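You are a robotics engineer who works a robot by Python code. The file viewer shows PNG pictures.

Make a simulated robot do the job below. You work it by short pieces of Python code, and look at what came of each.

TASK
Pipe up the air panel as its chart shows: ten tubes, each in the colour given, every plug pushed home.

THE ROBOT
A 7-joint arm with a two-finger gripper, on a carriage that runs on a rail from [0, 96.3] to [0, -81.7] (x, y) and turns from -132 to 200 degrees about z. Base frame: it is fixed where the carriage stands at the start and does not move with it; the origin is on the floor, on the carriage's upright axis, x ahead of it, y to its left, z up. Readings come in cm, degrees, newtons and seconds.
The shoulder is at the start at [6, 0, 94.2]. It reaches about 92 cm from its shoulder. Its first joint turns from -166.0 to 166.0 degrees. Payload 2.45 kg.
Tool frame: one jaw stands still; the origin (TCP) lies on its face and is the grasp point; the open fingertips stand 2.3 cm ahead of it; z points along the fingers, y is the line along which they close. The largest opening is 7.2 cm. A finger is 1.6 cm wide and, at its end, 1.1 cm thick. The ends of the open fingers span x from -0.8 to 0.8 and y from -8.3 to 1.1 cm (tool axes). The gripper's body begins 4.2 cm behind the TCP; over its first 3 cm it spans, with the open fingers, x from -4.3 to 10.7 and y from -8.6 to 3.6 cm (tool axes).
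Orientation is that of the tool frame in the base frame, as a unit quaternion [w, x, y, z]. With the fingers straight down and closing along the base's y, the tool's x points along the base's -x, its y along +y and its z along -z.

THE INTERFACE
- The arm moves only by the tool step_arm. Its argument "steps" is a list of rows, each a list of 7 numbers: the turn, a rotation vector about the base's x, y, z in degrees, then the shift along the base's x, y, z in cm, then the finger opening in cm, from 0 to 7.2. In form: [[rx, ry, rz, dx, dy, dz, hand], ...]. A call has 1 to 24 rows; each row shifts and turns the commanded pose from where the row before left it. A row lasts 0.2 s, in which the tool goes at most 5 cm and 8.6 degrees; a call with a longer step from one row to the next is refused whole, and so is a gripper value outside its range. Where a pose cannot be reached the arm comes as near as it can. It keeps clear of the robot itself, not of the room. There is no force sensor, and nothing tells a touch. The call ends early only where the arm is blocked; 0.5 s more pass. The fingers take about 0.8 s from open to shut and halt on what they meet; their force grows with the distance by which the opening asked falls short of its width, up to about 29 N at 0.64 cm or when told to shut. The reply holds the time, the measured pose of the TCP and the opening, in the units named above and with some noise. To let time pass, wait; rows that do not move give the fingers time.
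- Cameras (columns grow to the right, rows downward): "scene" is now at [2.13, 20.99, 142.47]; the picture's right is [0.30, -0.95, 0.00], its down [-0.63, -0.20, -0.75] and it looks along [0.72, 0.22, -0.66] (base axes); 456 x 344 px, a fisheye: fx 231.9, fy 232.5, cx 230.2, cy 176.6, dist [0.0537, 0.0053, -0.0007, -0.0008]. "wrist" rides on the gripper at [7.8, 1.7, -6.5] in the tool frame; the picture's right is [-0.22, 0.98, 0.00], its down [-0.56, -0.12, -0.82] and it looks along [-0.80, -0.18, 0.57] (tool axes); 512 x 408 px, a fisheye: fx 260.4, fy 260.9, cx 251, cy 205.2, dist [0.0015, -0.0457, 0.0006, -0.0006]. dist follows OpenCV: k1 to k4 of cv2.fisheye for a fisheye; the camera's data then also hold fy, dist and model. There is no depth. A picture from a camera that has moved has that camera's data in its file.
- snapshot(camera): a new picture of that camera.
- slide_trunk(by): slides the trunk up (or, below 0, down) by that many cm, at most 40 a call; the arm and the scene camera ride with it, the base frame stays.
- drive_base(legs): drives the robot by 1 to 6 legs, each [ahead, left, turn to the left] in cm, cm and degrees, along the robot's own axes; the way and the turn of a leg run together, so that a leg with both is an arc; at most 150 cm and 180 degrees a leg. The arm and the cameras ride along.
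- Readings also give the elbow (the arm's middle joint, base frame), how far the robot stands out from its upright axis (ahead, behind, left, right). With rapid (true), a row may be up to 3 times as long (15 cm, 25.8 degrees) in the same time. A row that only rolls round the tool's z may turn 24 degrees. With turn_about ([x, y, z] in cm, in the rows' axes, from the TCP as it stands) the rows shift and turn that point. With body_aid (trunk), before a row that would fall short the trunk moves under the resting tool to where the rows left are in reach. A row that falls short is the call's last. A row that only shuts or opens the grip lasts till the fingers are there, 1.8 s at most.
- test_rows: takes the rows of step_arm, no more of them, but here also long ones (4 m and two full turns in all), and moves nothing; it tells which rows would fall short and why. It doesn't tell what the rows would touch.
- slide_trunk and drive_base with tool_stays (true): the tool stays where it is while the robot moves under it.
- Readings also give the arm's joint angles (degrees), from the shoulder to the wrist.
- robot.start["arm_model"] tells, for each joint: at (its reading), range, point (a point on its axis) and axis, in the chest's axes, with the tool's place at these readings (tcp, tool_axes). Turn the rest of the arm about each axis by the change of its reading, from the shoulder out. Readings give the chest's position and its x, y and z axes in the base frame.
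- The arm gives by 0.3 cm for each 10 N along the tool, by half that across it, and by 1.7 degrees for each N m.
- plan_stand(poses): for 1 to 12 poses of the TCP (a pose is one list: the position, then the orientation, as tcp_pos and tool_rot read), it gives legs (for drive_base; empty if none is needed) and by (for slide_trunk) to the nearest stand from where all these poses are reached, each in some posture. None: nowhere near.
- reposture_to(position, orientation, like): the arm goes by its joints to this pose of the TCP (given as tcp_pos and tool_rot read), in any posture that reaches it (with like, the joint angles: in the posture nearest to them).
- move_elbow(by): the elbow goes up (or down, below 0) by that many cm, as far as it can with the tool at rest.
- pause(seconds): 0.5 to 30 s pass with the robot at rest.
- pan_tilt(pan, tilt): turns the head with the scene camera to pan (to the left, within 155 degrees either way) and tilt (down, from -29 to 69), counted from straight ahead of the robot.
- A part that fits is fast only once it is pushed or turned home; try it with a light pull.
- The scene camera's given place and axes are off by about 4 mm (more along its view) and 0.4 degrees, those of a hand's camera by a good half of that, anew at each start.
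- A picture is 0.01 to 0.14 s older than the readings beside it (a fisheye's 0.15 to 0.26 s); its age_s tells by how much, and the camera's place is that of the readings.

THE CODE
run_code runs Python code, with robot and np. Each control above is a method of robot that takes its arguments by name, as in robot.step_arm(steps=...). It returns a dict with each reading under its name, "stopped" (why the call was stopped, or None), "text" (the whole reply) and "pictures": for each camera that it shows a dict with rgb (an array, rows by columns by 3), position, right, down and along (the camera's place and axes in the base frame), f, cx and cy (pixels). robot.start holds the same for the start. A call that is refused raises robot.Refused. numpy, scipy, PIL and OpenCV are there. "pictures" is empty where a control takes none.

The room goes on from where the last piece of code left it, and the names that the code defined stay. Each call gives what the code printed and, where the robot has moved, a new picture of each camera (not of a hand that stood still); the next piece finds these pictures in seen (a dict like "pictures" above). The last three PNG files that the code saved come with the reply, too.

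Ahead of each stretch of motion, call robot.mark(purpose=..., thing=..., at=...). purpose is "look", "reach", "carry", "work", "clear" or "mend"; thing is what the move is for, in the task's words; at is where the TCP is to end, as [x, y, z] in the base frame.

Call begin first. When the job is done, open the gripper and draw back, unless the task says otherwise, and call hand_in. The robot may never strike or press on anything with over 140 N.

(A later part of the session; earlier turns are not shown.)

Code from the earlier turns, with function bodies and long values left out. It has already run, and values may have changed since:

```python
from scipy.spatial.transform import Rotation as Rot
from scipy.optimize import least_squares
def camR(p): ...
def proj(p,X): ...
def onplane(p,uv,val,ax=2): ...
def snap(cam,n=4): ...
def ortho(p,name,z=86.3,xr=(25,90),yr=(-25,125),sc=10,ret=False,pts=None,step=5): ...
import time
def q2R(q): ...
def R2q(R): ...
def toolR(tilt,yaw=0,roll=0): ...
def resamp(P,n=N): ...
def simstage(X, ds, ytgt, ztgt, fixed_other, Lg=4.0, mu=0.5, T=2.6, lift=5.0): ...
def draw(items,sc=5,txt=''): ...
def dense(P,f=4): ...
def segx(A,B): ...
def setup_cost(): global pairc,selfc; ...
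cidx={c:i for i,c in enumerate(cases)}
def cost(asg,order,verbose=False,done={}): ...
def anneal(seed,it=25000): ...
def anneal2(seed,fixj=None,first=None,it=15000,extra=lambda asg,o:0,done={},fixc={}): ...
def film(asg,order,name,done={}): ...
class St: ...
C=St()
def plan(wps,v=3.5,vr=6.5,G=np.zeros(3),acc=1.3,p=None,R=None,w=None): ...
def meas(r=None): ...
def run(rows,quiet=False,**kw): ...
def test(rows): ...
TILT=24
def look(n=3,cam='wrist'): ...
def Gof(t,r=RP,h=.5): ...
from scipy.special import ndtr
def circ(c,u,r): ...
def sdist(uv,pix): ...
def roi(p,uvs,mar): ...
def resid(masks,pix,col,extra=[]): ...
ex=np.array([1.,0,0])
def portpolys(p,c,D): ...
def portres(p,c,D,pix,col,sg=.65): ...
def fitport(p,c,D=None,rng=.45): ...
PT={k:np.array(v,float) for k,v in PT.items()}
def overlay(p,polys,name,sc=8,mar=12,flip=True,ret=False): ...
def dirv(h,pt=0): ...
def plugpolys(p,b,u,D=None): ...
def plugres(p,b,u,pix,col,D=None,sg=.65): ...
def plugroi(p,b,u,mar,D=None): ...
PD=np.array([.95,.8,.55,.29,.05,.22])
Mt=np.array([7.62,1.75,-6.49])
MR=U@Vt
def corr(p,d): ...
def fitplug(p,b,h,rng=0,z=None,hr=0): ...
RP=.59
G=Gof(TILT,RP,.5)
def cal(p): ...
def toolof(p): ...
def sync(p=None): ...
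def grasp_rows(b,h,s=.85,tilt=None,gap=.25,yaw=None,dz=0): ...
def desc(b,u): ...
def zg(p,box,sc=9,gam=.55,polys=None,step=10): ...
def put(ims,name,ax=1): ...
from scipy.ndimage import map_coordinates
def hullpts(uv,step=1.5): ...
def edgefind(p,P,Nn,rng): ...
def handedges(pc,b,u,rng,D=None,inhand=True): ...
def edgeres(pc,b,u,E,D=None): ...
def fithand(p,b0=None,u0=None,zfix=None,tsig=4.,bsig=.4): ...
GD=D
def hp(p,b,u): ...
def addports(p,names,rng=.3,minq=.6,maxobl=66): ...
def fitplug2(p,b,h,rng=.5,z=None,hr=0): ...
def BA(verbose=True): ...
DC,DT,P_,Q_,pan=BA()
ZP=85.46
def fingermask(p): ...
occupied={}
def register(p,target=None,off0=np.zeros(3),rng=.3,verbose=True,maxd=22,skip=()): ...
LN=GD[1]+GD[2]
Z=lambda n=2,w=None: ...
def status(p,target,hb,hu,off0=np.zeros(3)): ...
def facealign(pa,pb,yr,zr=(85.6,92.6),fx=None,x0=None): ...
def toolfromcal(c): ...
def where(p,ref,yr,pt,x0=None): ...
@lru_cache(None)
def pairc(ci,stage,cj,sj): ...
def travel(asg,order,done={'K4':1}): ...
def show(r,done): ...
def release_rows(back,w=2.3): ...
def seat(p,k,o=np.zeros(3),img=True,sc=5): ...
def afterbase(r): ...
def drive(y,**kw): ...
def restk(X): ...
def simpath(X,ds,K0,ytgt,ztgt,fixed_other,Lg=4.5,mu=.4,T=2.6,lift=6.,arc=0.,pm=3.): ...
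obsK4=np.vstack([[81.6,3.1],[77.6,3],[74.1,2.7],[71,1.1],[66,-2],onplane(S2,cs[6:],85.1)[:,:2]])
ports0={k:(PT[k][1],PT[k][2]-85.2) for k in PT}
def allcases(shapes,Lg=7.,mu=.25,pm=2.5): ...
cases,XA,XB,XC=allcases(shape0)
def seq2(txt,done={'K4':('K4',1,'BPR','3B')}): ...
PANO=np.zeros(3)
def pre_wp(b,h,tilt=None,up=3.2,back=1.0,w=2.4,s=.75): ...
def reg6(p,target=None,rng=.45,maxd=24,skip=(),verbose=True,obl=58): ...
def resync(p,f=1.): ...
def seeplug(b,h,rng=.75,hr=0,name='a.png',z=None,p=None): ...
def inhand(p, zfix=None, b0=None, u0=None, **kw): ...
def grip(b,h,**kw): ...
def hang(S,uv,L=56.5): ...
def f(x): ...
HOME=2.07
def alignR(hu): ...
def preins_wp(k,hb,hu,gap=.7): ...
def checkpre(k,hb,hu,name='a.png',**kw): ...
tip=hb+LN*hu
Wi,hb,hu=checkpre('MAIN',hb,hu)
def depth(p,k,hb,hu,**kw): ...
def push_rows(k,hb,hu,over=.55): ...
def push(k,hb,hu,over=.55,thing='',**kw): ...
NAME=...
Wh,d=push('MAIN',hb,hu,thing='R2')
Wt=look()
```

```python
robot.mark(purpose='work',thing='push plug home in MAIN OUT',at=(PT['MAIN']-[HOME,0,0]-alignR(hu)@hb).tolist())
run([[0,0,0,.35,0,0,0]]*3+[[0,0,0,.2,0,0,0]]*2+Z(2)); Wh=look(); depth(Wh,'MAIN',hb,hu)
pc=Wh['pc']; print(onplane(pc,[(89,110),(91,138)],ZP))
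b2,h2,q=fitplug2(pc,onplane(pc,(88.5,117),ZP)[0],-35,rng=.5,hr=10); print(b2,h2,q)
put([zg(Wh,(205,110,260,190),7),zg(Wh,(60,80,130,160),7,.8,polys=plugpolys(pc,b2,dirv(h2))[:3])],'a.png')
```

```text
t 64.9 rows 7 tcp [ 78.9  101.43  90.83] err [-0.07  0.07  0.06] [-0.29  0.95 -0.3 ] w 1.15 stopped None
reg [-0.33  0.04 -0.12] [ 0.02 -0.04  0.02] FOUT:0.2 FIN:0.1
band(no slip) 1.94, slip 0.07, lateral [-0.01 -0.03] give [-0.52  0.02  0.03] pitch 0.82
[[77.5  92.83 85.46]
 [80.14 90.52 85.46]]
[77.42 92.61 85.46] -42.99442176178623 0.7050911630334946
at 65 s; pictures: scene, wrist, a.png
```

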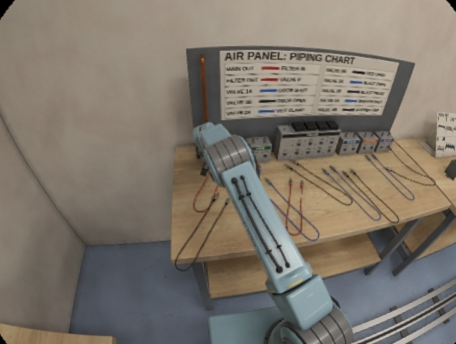

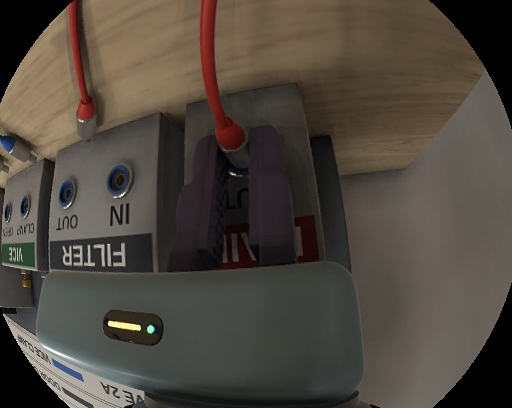

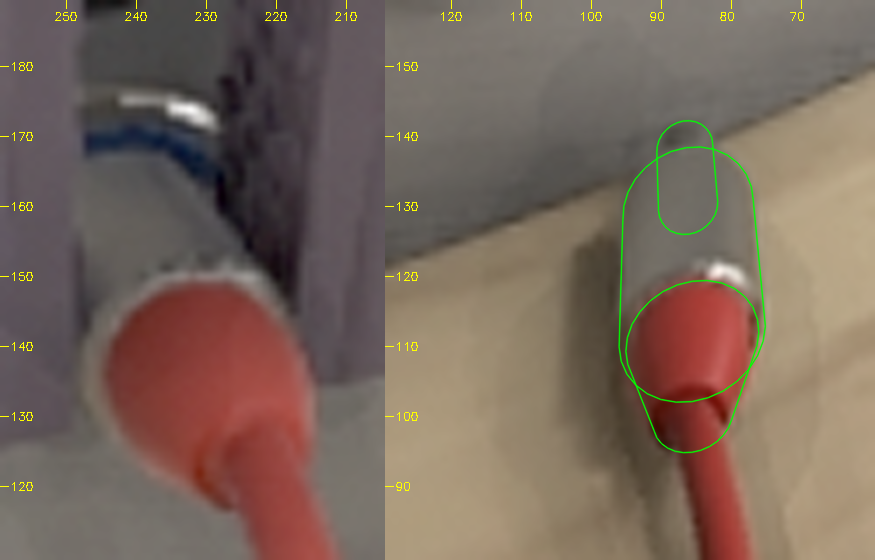

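```python
def boxpts(xr,yr,zr,st=.6):
    g=[np.linspace(a,b,max(2,int(np.ceil((b-a)/st))+1)) for a,b in(xr,yr,zr)]; P=np.stack(np.meshgrid(*g,indexing='ij'),-1).reshape(-1,3)
    return P[(np.isin(P[:,0],xr))|(np.isin(P[:,1],yr))|(np.isin(P[:,2],zr))]
FIN_=np.vstack([boxpts((-.8,.8),(0,1.1),(1.4,2.3),.4),boxpts((-.85,.85),(0,1.55),(-4.2,1.4),.45)])
MOV_=np.vstack([boxpts((-.8,.8),(-1.1,0),(1.4,2.3),.4),boxpts((-.85,.85),(-1.45,0),(.3,1.4),.45),boxpts((-.9,.9),(-1.9,0),(-4.2,.3),.45)])
aa=np.linspace(0,2*np.pi,30,endpoint=False)
PARTS={'body':boxpts((-2.5,2.5),(-8.4,3.4),(-7.4,-4.2)),'ring':np.array([[4.3*np.cos(a),4.3*np.sin(a),z] for a in aa for z in np.arange(-24,-7.1,1.2)]),'cam':boxpts((-1.55,1.55),(-1.55,1.55),(-3.0,.1))@MR+Mt,'fix':FIN_}
facex=lambda y:80.35-.0054*(y-50)*(1 if y<66 else .6)+.42
BLK=[(.5,11,92.9),(13.1,23.5,92.9),(25.6,36,92.9),(39.6,69.8,98.6),(72.9,83.6,92.9),(85.4,96.1,92.9),(97.9,103.6,92.9)]
BOX=[((facex((a+b)/2),a,84),(88,b,t)) for a,b,t in BLK]+[((82.3,40.5,98),(87,63,101.5)),((82,86,92),(86,96,98.5)),((82.5,1,92),(85,104,95.5)),((86.3,-2,84),(90,107,134))]
def clear(p,R,w,skip=()):
    out={}
    for n,P in list(PARTS.items())+[('mov',MOV_-[0,w,0])]:
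        Q=p+P@R.T; best=(Q[:,2].min()-(ZP-.65),'bench') if n not in('fix','mov') else (9,'')
        for lo,hi in BOX:
            d=np.maximum(np.array(lo)-Q,Q-np.array(hi)); d=(np.linalg.norm(np.maximum(d,0),axis=1)+np.minimum(d.max(1),0)).min()
            if d<best[0]: best=(d,'block%d'%lo[1])
        for k,c in PT.items():
            if k in skip or abs(c[1]-p[1])>16: continue
            L_=3.2 if k in occupied else 0; rad=np.hypot(Q[:,1]-c[1],Q[:,2]-c[2])-(.65 if L_ else .85); ax=c[0]-L_-Q[:,0]
            d=(np.hypot(np.maximum(rad,0),np.maximum(ax,0))+np.minimum(np.maximum(rad,ax),0)).min()
            if d<best[0]: best=(d,k)
        out[n]=best
    return out
def checkrows(rows,skip=(),p=None,R=None,lim=1.2):
    p=(C.p if p is None else p).copy(); R=C.R if R is None else R; worst={}
    for i,x in enumerate(rows):
        R=Rot.from_rotvec(np.radians(x[:3])).as_matrix()@R; p=p+x[3:6]
        for n,(d,k) in clear(p,R,max(x[6],1.16),skip).items():
            if n not in worst or d<worst[n][0]: worst[n]=(round(float(d),2),k,i)
    print('clearance',{n:v for n,v in worst.items() if v[0]<lim}); return min(v[0] for v in worst.values())
def gclear(b,h,yaw,tilt,s=.75,w=2.3,gap=.25):
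    R=toolR(tilt,yaw); p=b+s*dirv(h)+gap*dirv(yaw+90)-R@Gof(tilt,RP,.5); print(yaw,tilt,{n:(round(float(d),2),k) for n,(d,k) in clear(p,R,w).items() if d<2})
for yaw,t in[(-43,24),(-43,30),(-35,24),(-35,27),(-28,24)]: gclear(b2,h2,yaw,t)
```

```text
-43 24 {'body': (-0.16, 'block85'), 'ring': (1.93, 'block97'), 'fix': (0.54, 'block85')}
-43 30 {'body': (0.4, 'block85'), 'fix': (0.66, 'block85')}
-35 24 {'body': (0.31, 'block85'), 'fix': (0.73, 'block85')}
-35 27 {'body': (0.62, 'block85'), 'fix': (0.76, 'block85')}
-28 24 {'body': (0.75, 'block85'), 'fix': (0.87, 'block85')}
at 65 s; pictures: none, as the robot has not moved
```

```python
def settilt(t):
    global TILT,G
    TILT=t; G=Gof(t,RP,.5)
def release_rows(back=.35,w=2.3):
    return [[0,0,0,-back,0,0,0],[0,0,0,0,.08,0,1.6],[0,0,0,0,.17,0,w],[0,0,0,0,0,0,w]]
def endof(rows,p=None,R=None):
    p=(C.p if p is None else p).copy(); R=C.R if R is None else R
    for x in rows: R=Rot.from_rotvec(np.radians(x[:3])).as_matrix()@R; p=p+x[3:6]
    return p,R
def leave(k,wps,nextthing,at,v=3.5,go=True,w=2.3):
    """let go of the seated plug and flow on through wps (places of G)"""
    r1=release_rows(w=w); p1,R1=endof(r1); g=p1+R1@G
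    r2=plan([(g+[-.7,0,1.7],R1,w,1.5)]+wps,G=G,p=p1,R=R1,w=w,v=v); checkrows(r1+r2,skip=(k,))
    if not go: return r1,r2
    robot.mark(purpose='clear',thing='plug in '+NAME[k],at=(p1+[-.7,0,1.7]).tolist()); run(r1+r2[:2],quiet=True) if False else run(r1,quiet=True)
    robot.mark(purpose='reach',thing=nextthing,at=[float(a) for a in at]); run(r2+Z(2,wps[-1][2]))
settilt(26); wp=pre_wp(b2,-35,w=2.3)
leave('MAIN',[([76.3,97,91.8],toolR(25,-15),2.3,2.5),wp+(2.,)],'red tube, second plug',b2+[0,0,2])
Wp,b,h=seeplug(b2,h2,rng=.5,hr=6); d,im=seat(Wp,'MAIN',toolof(Wp)[0]-toolfromcal(Wp['pc'])[0]); put([im],'b.png')
```

```text
clearance {'fix': (0.32, 'block97', 0), 'mov': (0.32, 'block97', 0)}
t 68.3 rows 11 tcp [77.61 94.03 90.81] err [0.49 0.12 0.23] [-0.01  0.2   0.11] w 2.24 stopped None
reg [-0.53  0.4   0.24] [ 0.03 -0.08  0.05] FOUT:0.4 FIN:2.5
plug [77.22 92.95 85.46] heading -43.4 q 0.77
seat MAIN band 1.64 from collar shift [ 0.53 -0.18] q 0.75
at 68 s; pictures: scene, wrist, a.png, b.png
```

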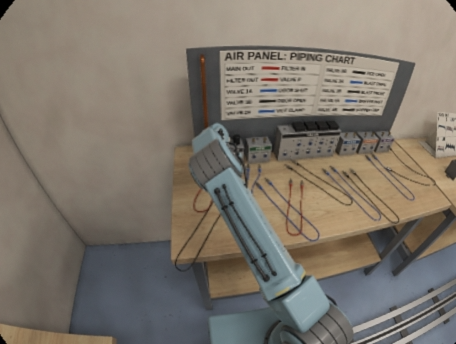

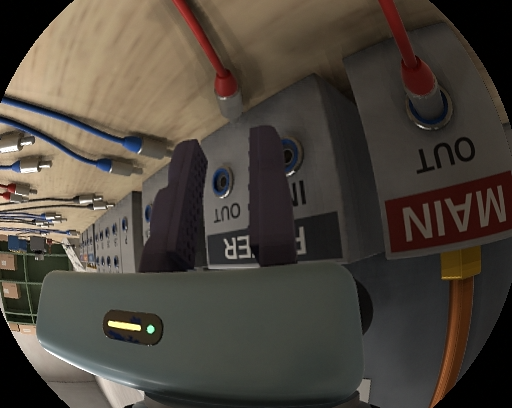

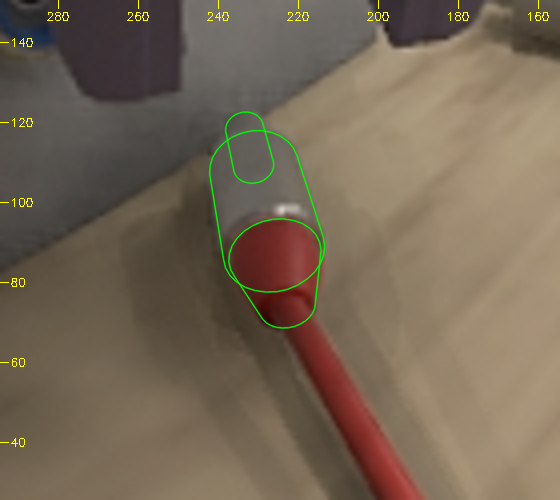

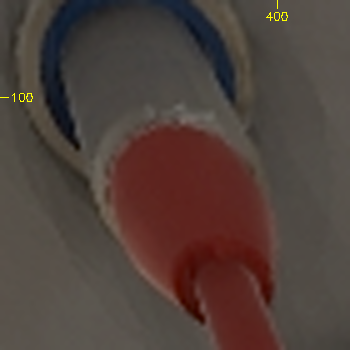

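```python
def fitseat(pc,c,rng=.45):
    def polys(x):
        cc=c+[0,x[0]-1,x[1]-1]; return portpolys(pc,cc,PD)[:2],plugpolys(pc,cc-[x[2],0,0],ex,np.r_[GD[0],min(GD[1],x[2]+.04),GD[2:]]),cc
    def f(x,pix,col,sg):
        a,b,cc=polys(x); m=[ndtr(-sdist(q,pix)/sg) for q in a+b[1:3]]
        band=ndtr(-(sdist(b[2],pix)-22/np.linalg.norm(cc-pc['position']))/sg)*m[2]
        return resid([m[0],m[1],m[2],band,m[3]],pix,col)
    x=np.array([1,1,2.07]); px=260/np.linalg.norm(c-pc['position'])
    if rng>0:
        a,b,cc=polys(x); pix,col=roi(pc,[a[0],b[1]],2+rng*px)
        if len(pix)<40: return None
        if len(pix)>900: ii=np.random.RandomState(0).choice(len(pix),900,replace=False); pix,col=pix[ii],col[ii]
        gs=np.arange(-rng,rng+.01,.225); x=min((x+[i,j,0] for i in gs for j in gs),key=lambda q:np.sum(f(q,pix,col,1.5)**2))
    for sg,mar in((1.2,4),(.65,2.5)):
        a,b,cc=polys(x); pix,col=roi(pc,[a[0],b[1]],mar)
        if len(pix)<40: return None
        r=least_squares(lambda x:np.r_[f(x,pix,col,sg),(x[2]-2.07)*15],x,diff_step=.004,loss='soft_l1',f_scale=8,max_nfev=15); x=r.x
    return polys(x)[2],1-np.sum(r.fun**2)/np.sum((col-col.mean(0))**2),x[2]
def reg6(p,target=None,rng=.45,maxd=24,skip=(),verbose=True,obl=60):
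    pc=cal(p); pc['position']=pc['position']-PANO; pc['fm']=fingermask(p); O=[]; ref=PT[target] if target else pc['position']+camR(pc)[2]*12; p['seat']={}
    for k in sorted(PT,key=lambda k:np.linalg.norm(PT[k]-ref)):
        c=PT[k]; d=c-pc['position']
        if len(O)>=8 or k in skip or np.linalg.norm(c-ref)>maxd or np.degrees(np.arccos(d[0]/np.linalg.norm(d)))>obl: continue
        uv=proj(pc,circ(c,ex,.7))
        if uv.min()<5 or uv[:,0].max()>506 or uv[:,1].max()>402 or np.hypot(*(uv.mean(0)-[251,205]))>250: continue
        hid=pc['fm'][uv[:,1].astype(int),uv[:,0].astype(int)].mean()
        if hid>(.1 if k in occupied else .6): continue
        r=fitseat(pc,c,rng) if k in occupied else fitport(pc,c,rng=rng)
        if r is None or r[1]<.6: continue
        if k in occupied: p['seat'][k]=round(float(r[2]),2)
        O.append((k,proj(pc,r[0])[0],(.6 if k in occupied else 1 if hid<.2 else .35)/(1+np.linalg.norm(c-ref)/20)))
    if O:
        f=lambda d:np.r_[((proj(corr(pc,d),[PT[k] for k,_,_ in O])-[uv for _,uv,_ in O])*np.array([w for _,_,w in O])[:,None]).ravel()/.25,d[:3]/.2,d[3:]/.15]
        r=least_squares(f,np.zeros(6),loss='soft_l1'); r=least_squares(f,r.x,loss='cauchy',f_scale=1.5); d=r.x; q=corr(pc,d)
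        if verbose: print('reg',camR(pc).T@d[:3],d[3:],' '.join('%s:%.1f'%(k,np.linalg.norm(proj(q,PT[k])[0]-uv)) for k,uv,w in O),'seats',p['seat'])
    else: q=pc; print('no ports')
    p['pc']=q; p['O']=O; return q
def regview(p,name,sc=2,box=(0,0,512,270)):
    pc=p['pc']; polys=[portpolys(pc,PT[k],PD)[1] for k in PT if (PT[k]-pc['position'])@camR(pc)[2]>4 and np.linalg.norm(PT[k]-pc['position'])<32]
    put([zg(p,box,sc,.75,polys=polys,step=40)],name)
PANO=np.array([.25,0,0])
Wp,b,h=seeplug(b2,h2,rng=.5,hr=6,p=Wp); regview(Wp,'b.png',4,(130,50,470,240))
```

```text
reg [ 0.07 -0.13  0.02] [-0.05  0.02 -0.04] FOUT:0.1 MAIN:0.2 seats {'MAIN': 2.04}
plug [77.41 92.62 85.46] heading -43.1 q 0.77
at 68 s; pictures: a.png, b.png
```

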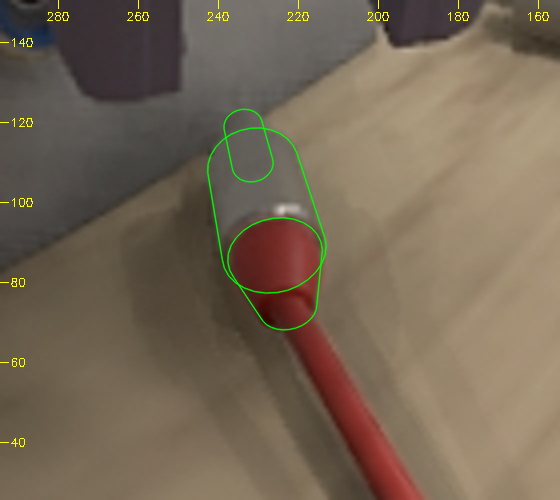

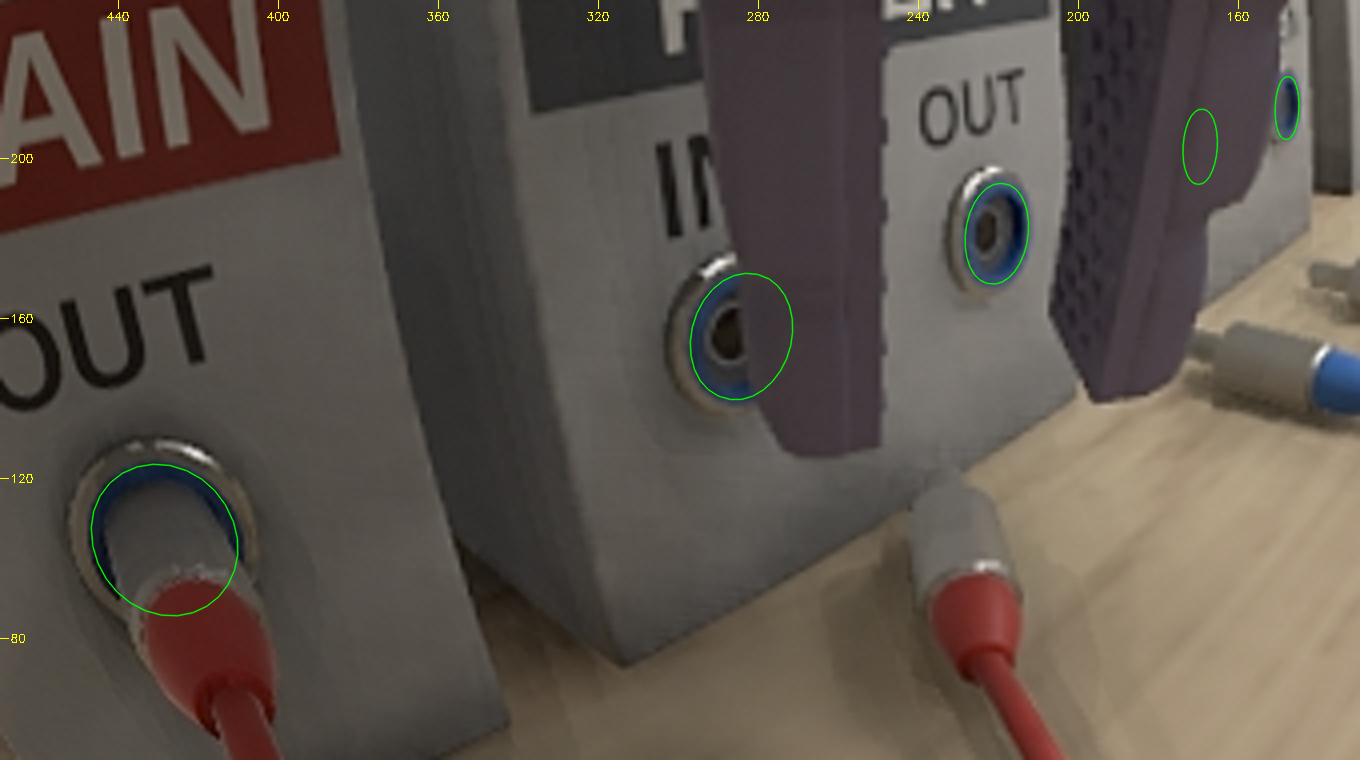

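```python
def alignR(hu):
    t=np.degrees(np.arctan2(hu[2],-hu[0])); return toolR(.5*(t+TILT),0)
def carry(k,hb,hu,via,what,gap=.7,v=3.5,go=True,**kw):
    """via: list of (place of the plug's nose, yaw[, speed])"""
    tip=hb+LN*hu; t=TILT
    wps=[(q[0],toolR(t,q[1]),0)+tuple(q[2:]) for q in via]+[preins_wp(k,hb,hu,gap)]
    rows=plan(wps,G=tip,acc=.9,v=v); print(len(rows),'rows'); checkrows(rows,skip=(k,))
    if not go: return rows
    robot.mark(purpose='carry',thing=what+' to '+NAME[k],at=(PT[k]-[gap,0,0]-alignR(hu)@tip).tolist())
    run(rows+Z(2)); return checkpre(k,hb,hu,**kw)
resync(Wp,np.array([.5,1,1])); checkrows(grasp_rows(b,h,yaw=-35))
Wg,hb,hu=grip(b,h,yaw=-35)
assert 1.05<C.last['width']<1.25
nose=C.p+C.R@(hb+LN*hu); print(nose)
Wi,hb,hu=carry('FIN',hb,hu,[(nose+[-1.1,.5,1.3],-28,1.5),(PT['FIN']+[-1.5,-.2,-.1],-3,1.8)],'red plug')
```

```text
tool-cmd [0.08 0.07 0.17] [-0.09  0.21  0.03]
clearance {'body': (0.44, 'block85', 4), 'fix': (0.29, 'FIN', 2)}
t 71.4 rows 9 tcp [78.05 93.14 87.48] err [0.31 0.1  0.1 ] [-0.2  -0.44  0.61] w 1.19 stopped None
reg [-0.08 -0.02  0.02] [ 0.03 -0.01  0.03] FIN:0.4 MAIN:0.2 seats {'MAIN': 1.95}
tool-cmd [-0.06  0.05  0.02] tip over bench 0.18
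band [ 0.88 -0.62  1.73] grip at s=0.78, axis above G -0.02, tilt 25.8 yaw -0.1 rms 0.54
[80.3  90.48 85.45]
8 rows
clearance {'body': (0.98, 'block85', 0), 'fix': (1.15, 'block85', 0)}
t 73.5 rows 10 tcp [76.43 94.18 90.73] err [ 0.47  0.19 -0.05] [ 0.    0.04 -0.  ] w 1.19 stopped None
reg [ 0.04 -0.07 -0.03] [0.03 0.04 0.17] FOUT:0.2 MAIN:0.1 VCL:0.4 VOP:0.2 seats {'MAIN': 2.04}
tool-cmd [-0.02  0.   -0.09] [-0.01  0.05 -0.09]
band [ 0.85 -0.63  1.73] grip at s=0.75, axis above G 0.02, tilt 23.6 yaw 0.2 rms 0.58
tip-port [-0.71 -0.   -0.02] axis [ 1.   -0.    0.02]
at 74 s; pictures: scene, wrist, b.png, a.png
```

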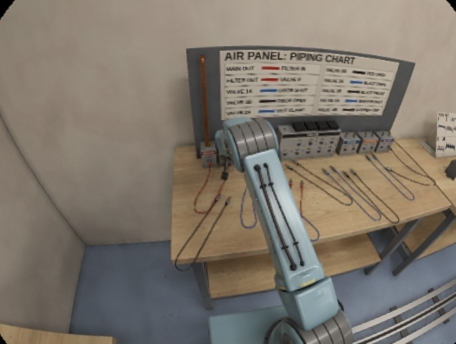

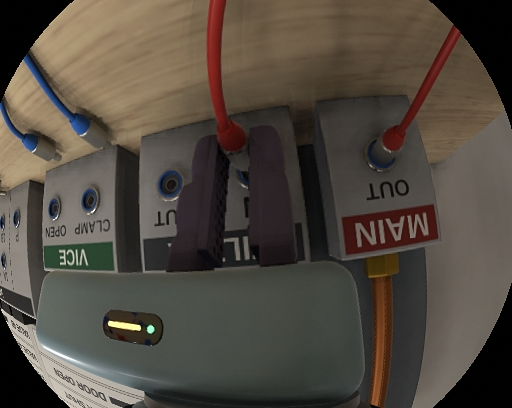

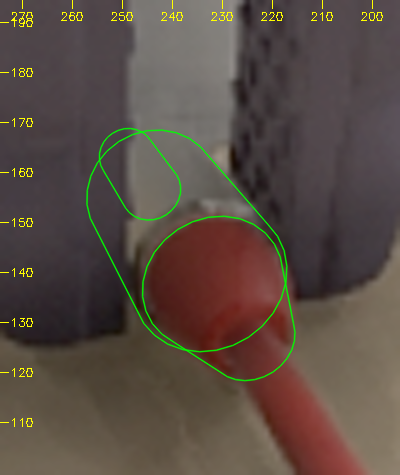

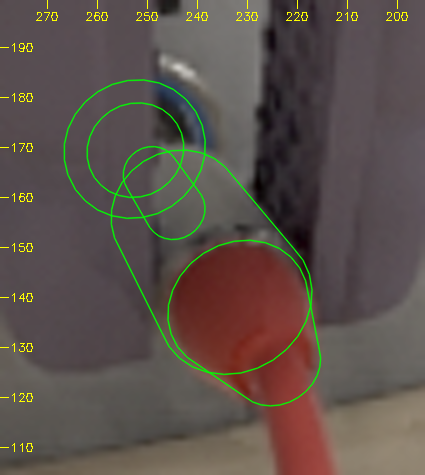

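```python
Wh,d=push('FIN',hb,hu,thing='R2')
put([zg(Wh,(205,110,260,190),5),zg(Wh,(350,100,430,180),5,.7)],'a.png')
S=look(2,'scene'); ortho(S,'b.png',z=85.1,xr=(30,85),yr=(-20,120),sc=9)
```

```text
t 75.5 rows 9 tcp [78.67 94.01 90.79] err [-0.09  0.02  0.05] [ 0.1   0.87 -0.45] w 1.19 stopped None
reg [ 0.03  0.04 -0.11] [ 0.02 -0.06  0.12] FOUT:0.1 MAIN:4.1 VCL:0.3 seats {'MAIN': 1.53}
band(no slip) 1.94, slip -0.11, lateral [0.12 0.1 ] give [-0.42 -0.11 -0.06] pitch 0.96
at 76 s; pictures: scene, wrist, a.png, b.png
```

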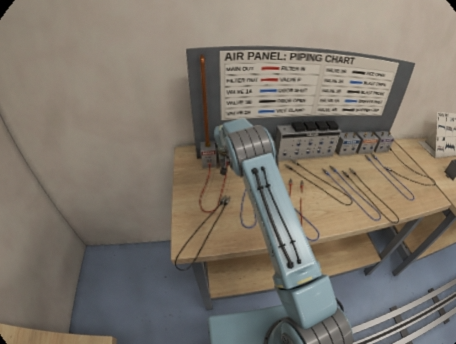

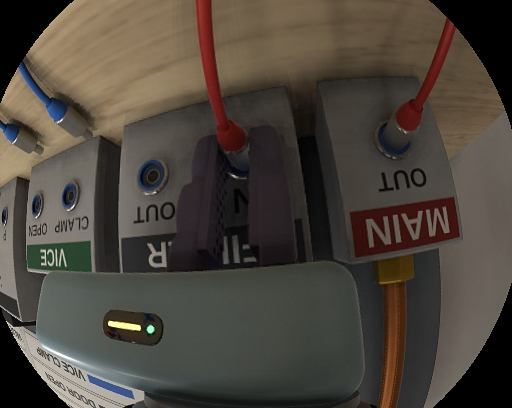

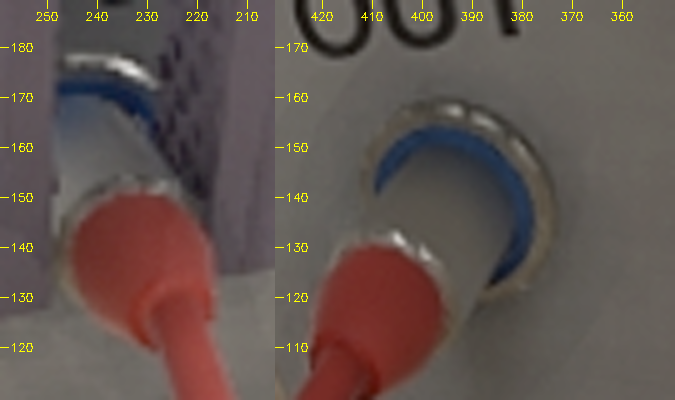

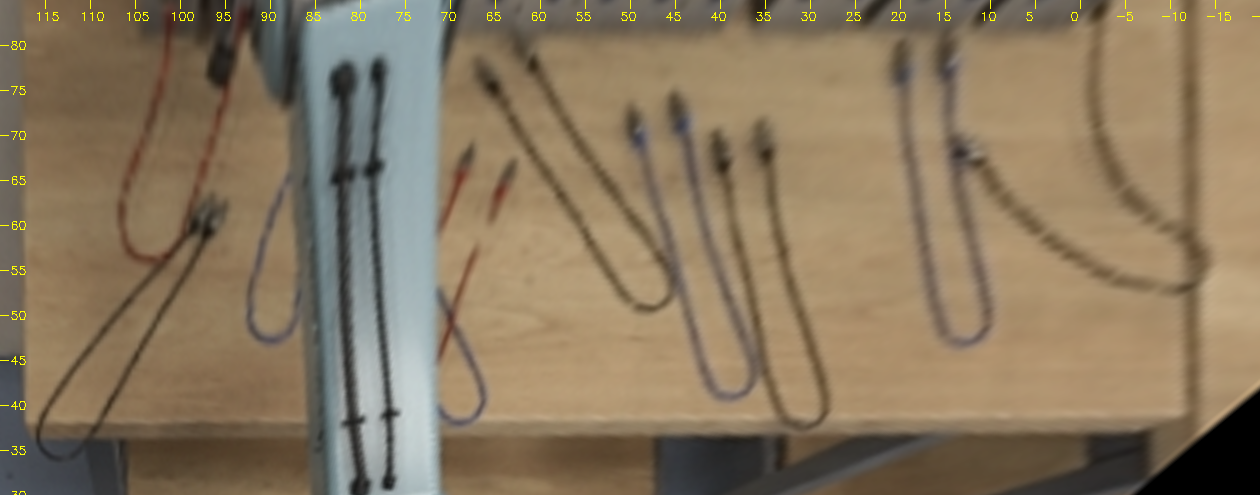

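```python
def blueness(p):
    if 'bl' not in p:
        im=p['rgb'].astype(np.float32); p['bl']=np.clip((im[...,2]-im[...,0])/(im.sum(2)/3+15),-.05,.6)
    return p['bl']
_fs=fitseat
def fitseat(pc,c,rng=.45):
    # coarse search on the blue crescent alone, then the full model
    if rng>0:
        bl=blueness(pc); best=None
        ring=circ(c,ex,.72); body=plugpolys(pc,c-[2.07,0,0],ex,np.r_[GD[0],2.07,GD[2:]]); uv=proj(pc,ring)
        vis=(sdist(body[1],uv)>.3)&(sdist(body[2],uv)>2); 
        if vis.sum()>4:
            inn=c+(ring[vis]-c)*.55; out=c+(ring[vis]-c)*1.35; gs=np.arange(-rng,rng+.01,.075); sm=lambda X:map_coordinates(bl,proj(pc,X)[:,::-1].T,order=1).mean()
            o=max((np.array([0,i,j]) for i in gs for j in gs),key=lambda o:sm(ring[vis]+o)-.5*sm(inn+o)-.5*sm(out+o)); c=c+o
    return _fs(pc,c,0)
depth(Wh,'FIN',hb,hu); regview(Wh,'a.png',3,(50,80,430,220))
```

```text
reg [-0.09  0.11 -0.06] [0.03 0.02 0.14] FOUT:0.1 MAIN:0.2 VCL:0.3 seats {'MAIN': 1.96}
band(no slip) 2.06, slip -0.11, lateral [0.03 0.06] give [-0.54 -0.03 -0.01] pitch 0.96
at 76 s; pictures: a.png
```

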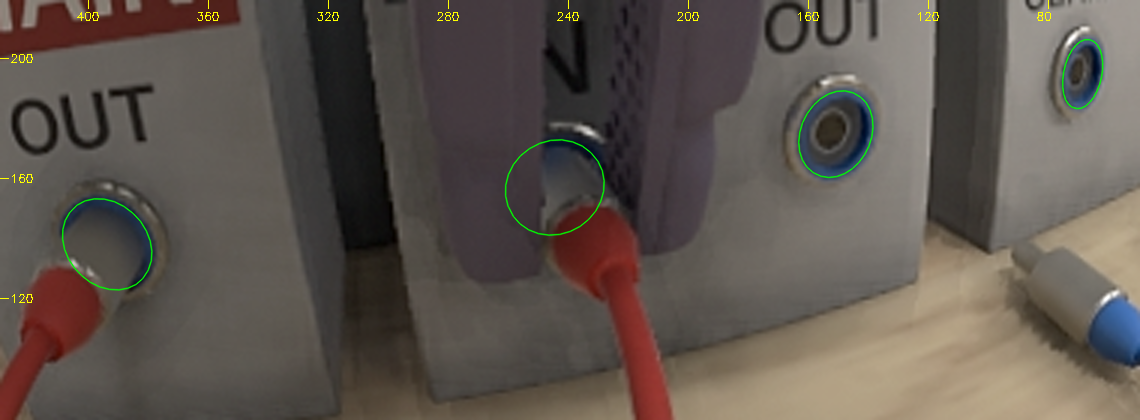

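```python
def away(k,d=(-4.5,0,5.5)):
    r1=release_rows(); p1,R1=endof(r1); g=p1+R1@G
    r2=plan([(g+[-.7,0,1.7],R1,2.3,1.5),(g+d,R1,2.3)],G=G,p=p1,R=R1,w=2.3,v=3); checkrows(r1+r2,skip=(k,),lim=.25)
    robot.mark(purpose='clear',thing='plug in '+NAME[k],at=(p1+d).tolist()); run(r1+r2+Z(2,2.3)); p=look(); reg6(p,k); resync(p); return p
Wa=away('FIN'); regview(Wa,'a.png',3,(130,30,420,170))
ci=cidx[('K4',1,'BPR','3B')]; XB[ci,:,:2]=resamp(obsK4)[0]; XB[ci,:,2]=0
cj=cidx[('R2',0,'MAIN','FIN')]; XC[cj,:,:2]=resamp([(81.5,100.8),(77,100.8),(70,103),(62,106.5),(57,105),(56,102),(60,99),(70,96),(77,93.5),(81.5,93.4)])[0]
pairc.cache_clear(); selfc.cache_clear()
done={'K4':1,'R2':2}; fixc={'K4':('K4',1,'BPR','3B'),'R2':('R2',0,'MAIN','FIN')}
def travel(asg,order):
    stg={k:done.get(k,0) for k in asg}; ly=C.p[1];t=0
    for k in order:
        ci=asg[k]; y=(XA[ci][1,1] if stg[k]==0 else XB[ci][-2,1]); y2=ports0[cases[ci][2+stg[k]]][0]; t+=abs(y-ly)+abs(y2-y); ly=y2; stg[k]+=1
    return t
def show(r):
    stg={k:done.get(k,0) for k in r[1]}; s=[]
    for k in r[2]: c=cases[r[1][k]]; s.append('%s%s>%s'%(k,'LR'[c[1] if stg[k]==0 else 1-c[1]],c[2+stg[k]])); stg[k]+=1
    print(round(r[0],1),round(travel(r[1],r[2])),' '.join(s))
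def search(T=70,**kw):
    t=time.time(); res=[]
    for sd in range(30):
        res.append(anneal2(sd,it=9000,done=done,fixc=fixc,extra=lambda a,o:.03*travel(a,o),**kw))
        if time.time()-t>T: break
    res.sort(key=lambda r:r[0]); out=[]
    for r in res:
        if not out or r[0]-out[-1][0]>.01: out.append(r); show(r)
    return out
res4=search(); cost(res4[0][1],res4[0][2],True,done=done); film(res4[0][1],res4[0][2],'b.png',done=done)
```

```text
clearance {}
t 78.0 rows 11 tcp [74.11 94.38 96.26] err [0.2  0.14 0.02] [-0.14  0.06  0.09] w 2.32 stopped None
reg [-0.01  0.1   0.09] [ 0.   -0.02  0.1 ] FIN:0.2 FOUT:0.1 MAIN:0.2 VCL:0.0 VOP:0.1 seats {'FIN': 1.98, 'MAIN': 1.88}
tool-cmd [-0.15  0.13  0.06] [-0.04  0.01 -0.15]
115.7 823 K2R>1B B3R>DSH B3L>1A K3L>4B B4L>4A B4R>GFR K3R>GGR K4L>3B K2L>DOP B1L>3A B1R>BCH R1L>FOUT R1R>P K1R>VOP K1L>2B B2R>2A B2L>VCL
118.1 786 B3R>DSH K3L>4B B4L>4A B4R>GFR K3R>GGR K4L>3B K2R>1B K2L>DOP B3L>1A B1L>3A B1R>BCH R1L>FOUT R1R>P K1R>VOP K1L>2B B2R>2A B2L>VCL
118.6 797 B3R>DSH K3L>4B B4L>4A B4R>GFR K3R>GGR K4L>3B B1R>3A B1L>BCH K2R>1B K2L>DOP R1L>FOUT R1R>P K1R>VOP K1L>2B B3L>1A B2R>2A B2L>VCL
122.1 868 B3R>DSH B4L>BCH K3R>GGR K3L>4B K2R>1B K2L>DOP B3L>1A K4L>3B B4R>3A B1L>4A B1R>GFR R1L>FOUT R1R>P K1R>VOP K1L>2B B2R>2A B2L>VCL
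122.4 853 K2R>1B B4R>DSH B4L>1A B3R>GFR K3R>GGR K3L>4B B3L>4A K2L>DOP K4L>3B B1L>3A B1R>BCH R1L>FOUT R1R>P K1R>VOP K1L>2B B2R>2A B2L>VCL
122.8 843 K2R>1B B4R>DSH B4L>1A B3R>GFR K3L>4B K3R>GGR K4L>3B B3L>4A K2L>DOP B1L>3A B1R>BCH R1L>FOUT R1R>P K1R>VOP K1L>2B B2R>2A B2L>VCL
123.1 888 B3R>DSH B4L>BCH K3R>GGR K3L>4B K2R>DOP K2L>1B B3L>1A K4L>3B B4R>3A B1L>4A B1R>GFR R1L>FOUT R1R>P K1R>VOP K1L>2B B2R>2A B2L>VCL
123.3 834 K2R>1B B3R>DSH B3L>1A B4L>BCH K3L>4B K3R>GGR K4L>3B K2L>DOP B4R>3A B1L>4A B1R>GFR R1L>FOUT R1R>P K1R>VOP K1L>2B B2R>2A B2L>VCL
125.3 733 B3R>BCH K3L>4B B4R>GFR B4L>4A K3R>GGR K4L>3B B3L>3A K2R>1B K2L>DOP B1R>1A B1L>DSH R1L>FOUT R1R>P K1R>VOP K1L>2B B2R>2A B2L>VCL
127.4 810 B3R>DSH K2R>4B K3L>1B K3R>DOP B4R>GFR B4L>4A K2L>GGR K4L>3B B3L>1A B1L>3A B1R>BCH R1L>FOUT R1R>P K1R>VOP K1L>2B B2R>2A B2L>VCL
130.4 754 K2R>1B B3R>DSH B3L>1A K3L>4B B4L>4A B4R>GFR K3R>GGR K4L>3B K2L>DOP B2L>3A B2R>BCH R1L>P R1R>FOUT K1L>2B B1L>2A B1R>VCL K1R>VOP
132.9 718 B3R>DSH K3L>4B B4L>4A B4R>GFR K3R>GGR K4L>3B K2R>1B K2L>DOP B3L>1A B2L>3A B2R>BCH R1L>P R1R>FOUT K1L>2B B1L>2A B1R>VCL K1R>VOP
133.0 800 B3R>DSH K3L>4B B4L>4A B4R>GFR K3R>GGR K4L>3B B1R>3A B1L>BCH K2L>VOP K2R>2B B2R>2A B2L>VCL K1L>1B K1R>DOP R1L>FOUT R1R>P B3L>1A
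142.2 742 B3R>DSH K2R>4B K3L>1B K3R>DOP B4R>GFR B4L>4A K2L>GGR K4L>3B B3L>1A B2L>3A B2R>BCH R1L>P R1R>FOUT K1L>2B B1L>2A B1R>VCL K1R>VOP
154.5 853 K3L>4B B4L>4A B4R>GFR K3R>GGR K2R>DOP K2L>1B B1R>1A K4L>3B B3R>BCH B3L>3A B1L>DSH B2R>VCL K1R>VOP R1L>FOUT R1R>P K1L>2B B2L>2A
K2 R -> 1B 2.6
B3 R -> DSH 1.5
B3 L -> 1A 0.9
K3 L -> 4B 3.8
B4 L -> 4A 1.8
B4 R -> GFR 2.1
K3 R -> GGR 7.4
K4 L -> 3B 5.5
K2 L -> DOP 5.2
B1 L -> 3A 7.1
B1 R -> BCH 3.1
R1 L -> FOUT 2.9
R1 R -> P 4.1
K1 R -> VOP 14.7
K1 L -> 2B 16.1
B2 R -> 2A 6.0
B2 L -> VCL 6.0
at 78 s; pictures: scene, wrist, a.png, b.png
```

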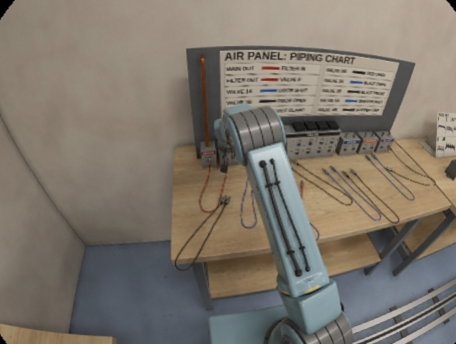

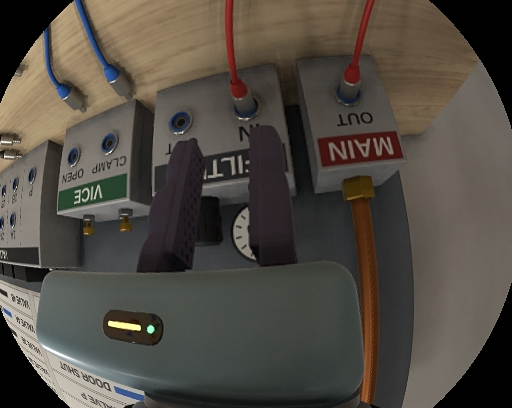

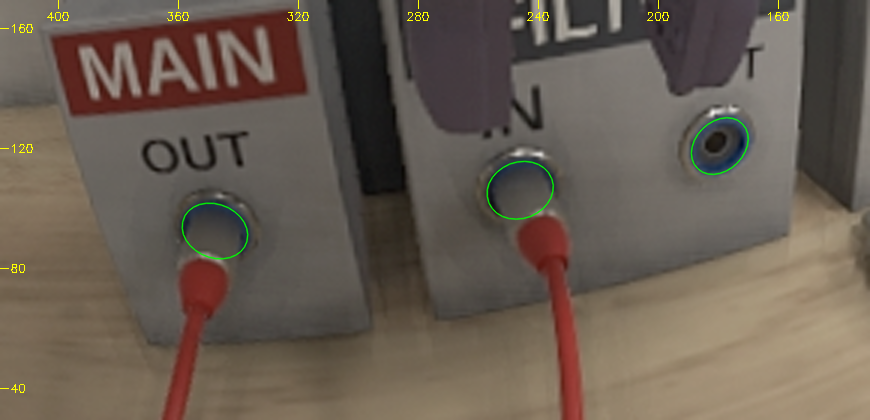

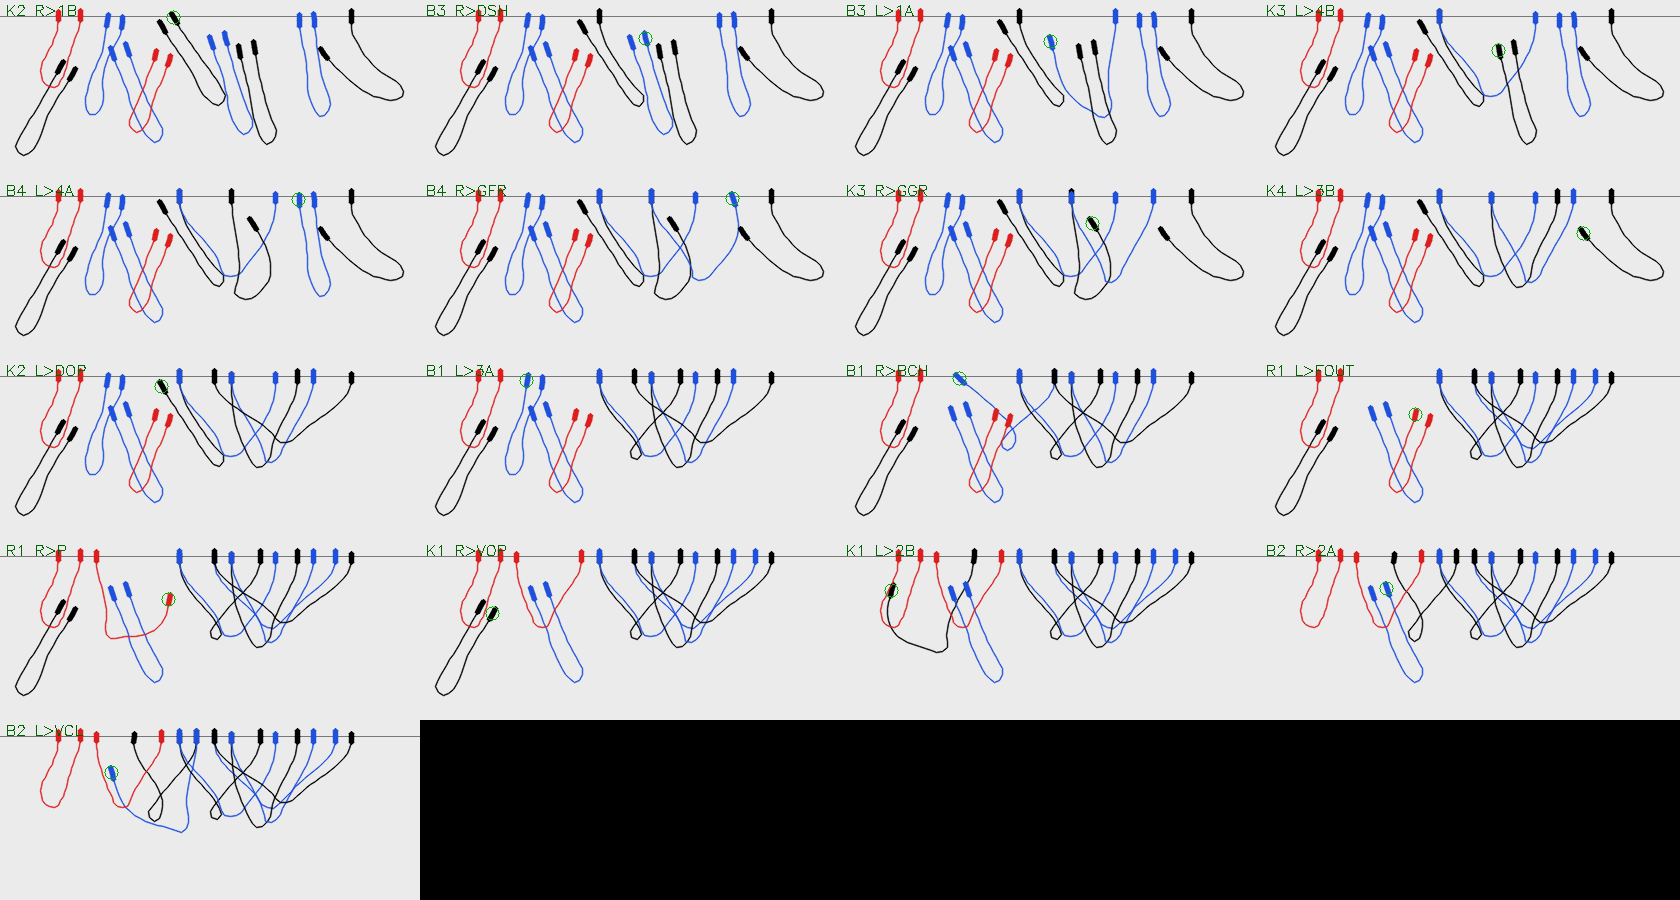

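```python
b=np.array([70.1,44.3,ZP]);h=15
robot.mark(purpose='reach',thing='blue tube before the valve, right plug',at=[70.3,45,87.5])
drive(27); S=look(2,'scene'); ortho(S,'b.png',z=85.1,xr=(30,85),yr=(-20,120),sc=9)
p=look(); PANO=np.zeros(3); reg6(p,rng=.75); resync(p)
PANO=p['position']+camR(p).T@DC[:3]-p['pc']['position']; print(PANO)
pc=p['pc']; print(proj(pc,b))
```

```text
t 81.7 base [0.21, 26.11, -0.3] tcp [74.2  34.39 96.22] stopped None trunk [-52.5, 6.5]
tcp-cmd [ 0.36 -0.11 -0.08]
reg [-0.06  0.16  0.05] [0.04 0.03 0.08] DOP:0.1 4A:0.3 DSH:0.1 4B:0.2 GGR:0.2 3A:0.2 3B:0.2 GFR:0.1 seats {}
tool-cmd [ 0.14 -0.07 -0.05] [-0.03  0.09 -0.1 ]
[ 0.06 -0.16 -0.05]
[[395.15 -37.32]]
at 82 s; pictures: scene, wrist, b.png
```

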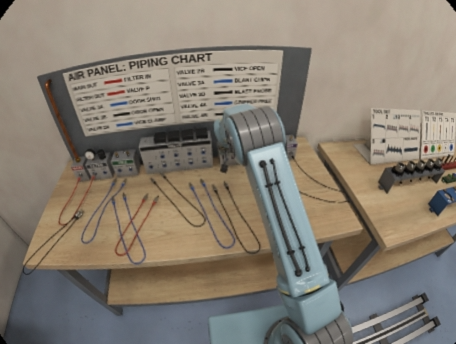

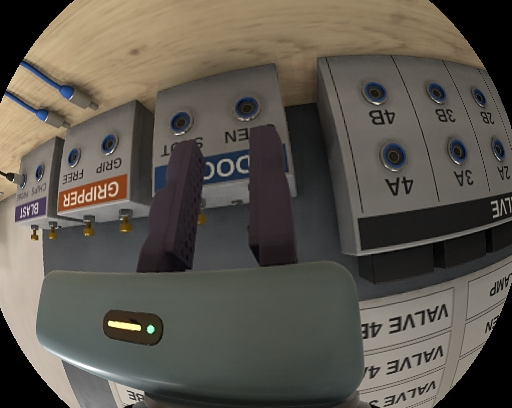

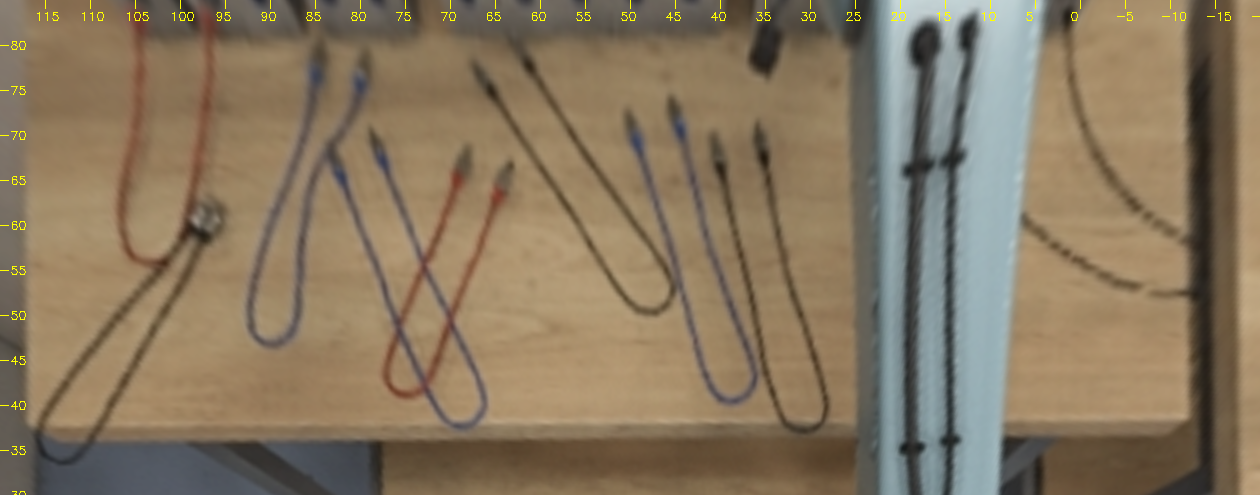

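```python
PANO=np.array([.1,-.1,0]); settilt(24)
b=np.array([71.2,44.4,ZP]);h=12
rows=plan([([72,41,92.3],toolR(TILT,8),2.3),pre_wp(b,h,w=2.3)+(2.,)],G=G,v=3.5); checkrows(rows); print(test(rows))
run(rows+Z(2,2.3)); Wp,b,h=seeplug(b,h,rng=1.,hr=6)
```

```text
clearance {}
every row is in reach
t 83.7 rows 10 tcp [70.34 45.05 90.48] err [ 0.21 -0.03 -0.11] [-0.01 -0.13 -0.27] w 2.32 stopped None
reg [-0.06  0.01 -0.07] [0.03 0.   0.08] 4B:0.0 3B:0.2 2B:0.2 2A:0.1 DOP:0.1 1B:0.1 1A:0.3 DSH:0.0 seats {}
plug [70.03 44.15 85.46] heading 16.5 q 0.81
at 84 s; pictures: scene, wrist, a.png
```

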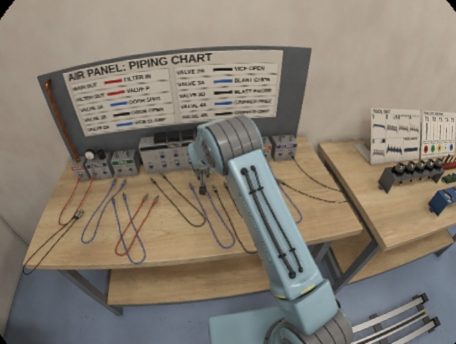

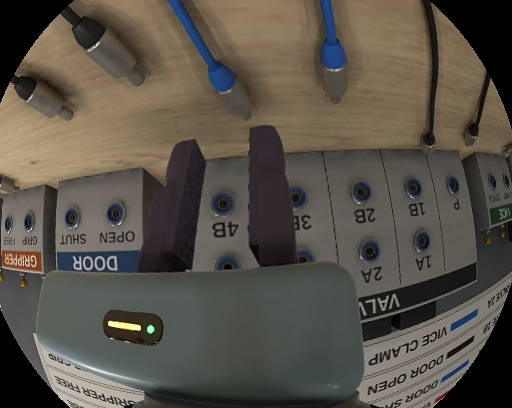

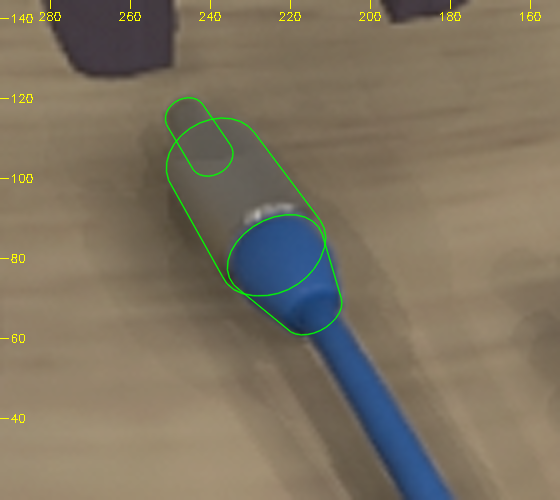

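```python
resync(Wp,np.array([.5,1,1])); Wg,hb,hu=grip(b,h)
assert 1.05<C.last['width']<1.25
nose=C.p+C.R@(hb+LN*hu)
Wi,hb,hu=carry('BCH',hb,hu,[(nose+[-.2,-.5,4],14,2.5),([72,36,100],8),([72.5,18,101],0),([75.5,9,93.5],0,3.),(PT['BCH']+[-2,0,.5],0,2.)],'blue plug',v=4)
S=look(2,'scene'); ortho(S,'b.png',z=85.1,xr=(30,85),yr=(-20,80),sc=9)
```

```text
tool-cmd [-0.12 -0.09 -0.16] [ 0.08 -0.01 -0.26]
t 85.7 rows 8 tcp [70.26 44.79 87.48] err [ 0.29 -0.01  0.09] [ 0.11 -0.12  0.16] w 1.15 stopped None
reg [0.02 0.01 0.06] [-0.01 -0.02  0.16] 2B:0.3 DOP:0.0 1B:0.1 1A:0.4 DSH:0.1 P:0.1 seats {}
tool-cmd [ 0.08 -0.01  0.07] tip over bench 0.22
band [ 1.03 -0.64  1.72] grip at s=0.90, axis above G -0.07, tilt 24.2 yaw 0.3 rms 0.50
21 rows
clearance {}
t 90.5 rows 23 tcp [76.73  8.94 91.04] err [ 0.22 -0.05  0.18] [-0.07  0.08  0.34] w 1.15 stopped None
reg [ 0.08 -0.02 -0.01] [-0.   -0.06  0.04] BPR:0.2 GFR:0.2 GGR:0.4 seats {'BPR': 2.08}
tool-cmd [ 0.11 -0.13  0.23] [-0.13  0.05  0.19]
band [ 1.01 -0.65  1.75] grip at s=0.86, axis above G -0.07, tilt 23.7 yaw 0.0 rms 0.61
tip-port [-0.57 -0.14  0.24] axis [1.   0.01 0.  ]
at 91 s; pictures: scene, wrist, a.png, b.png
```

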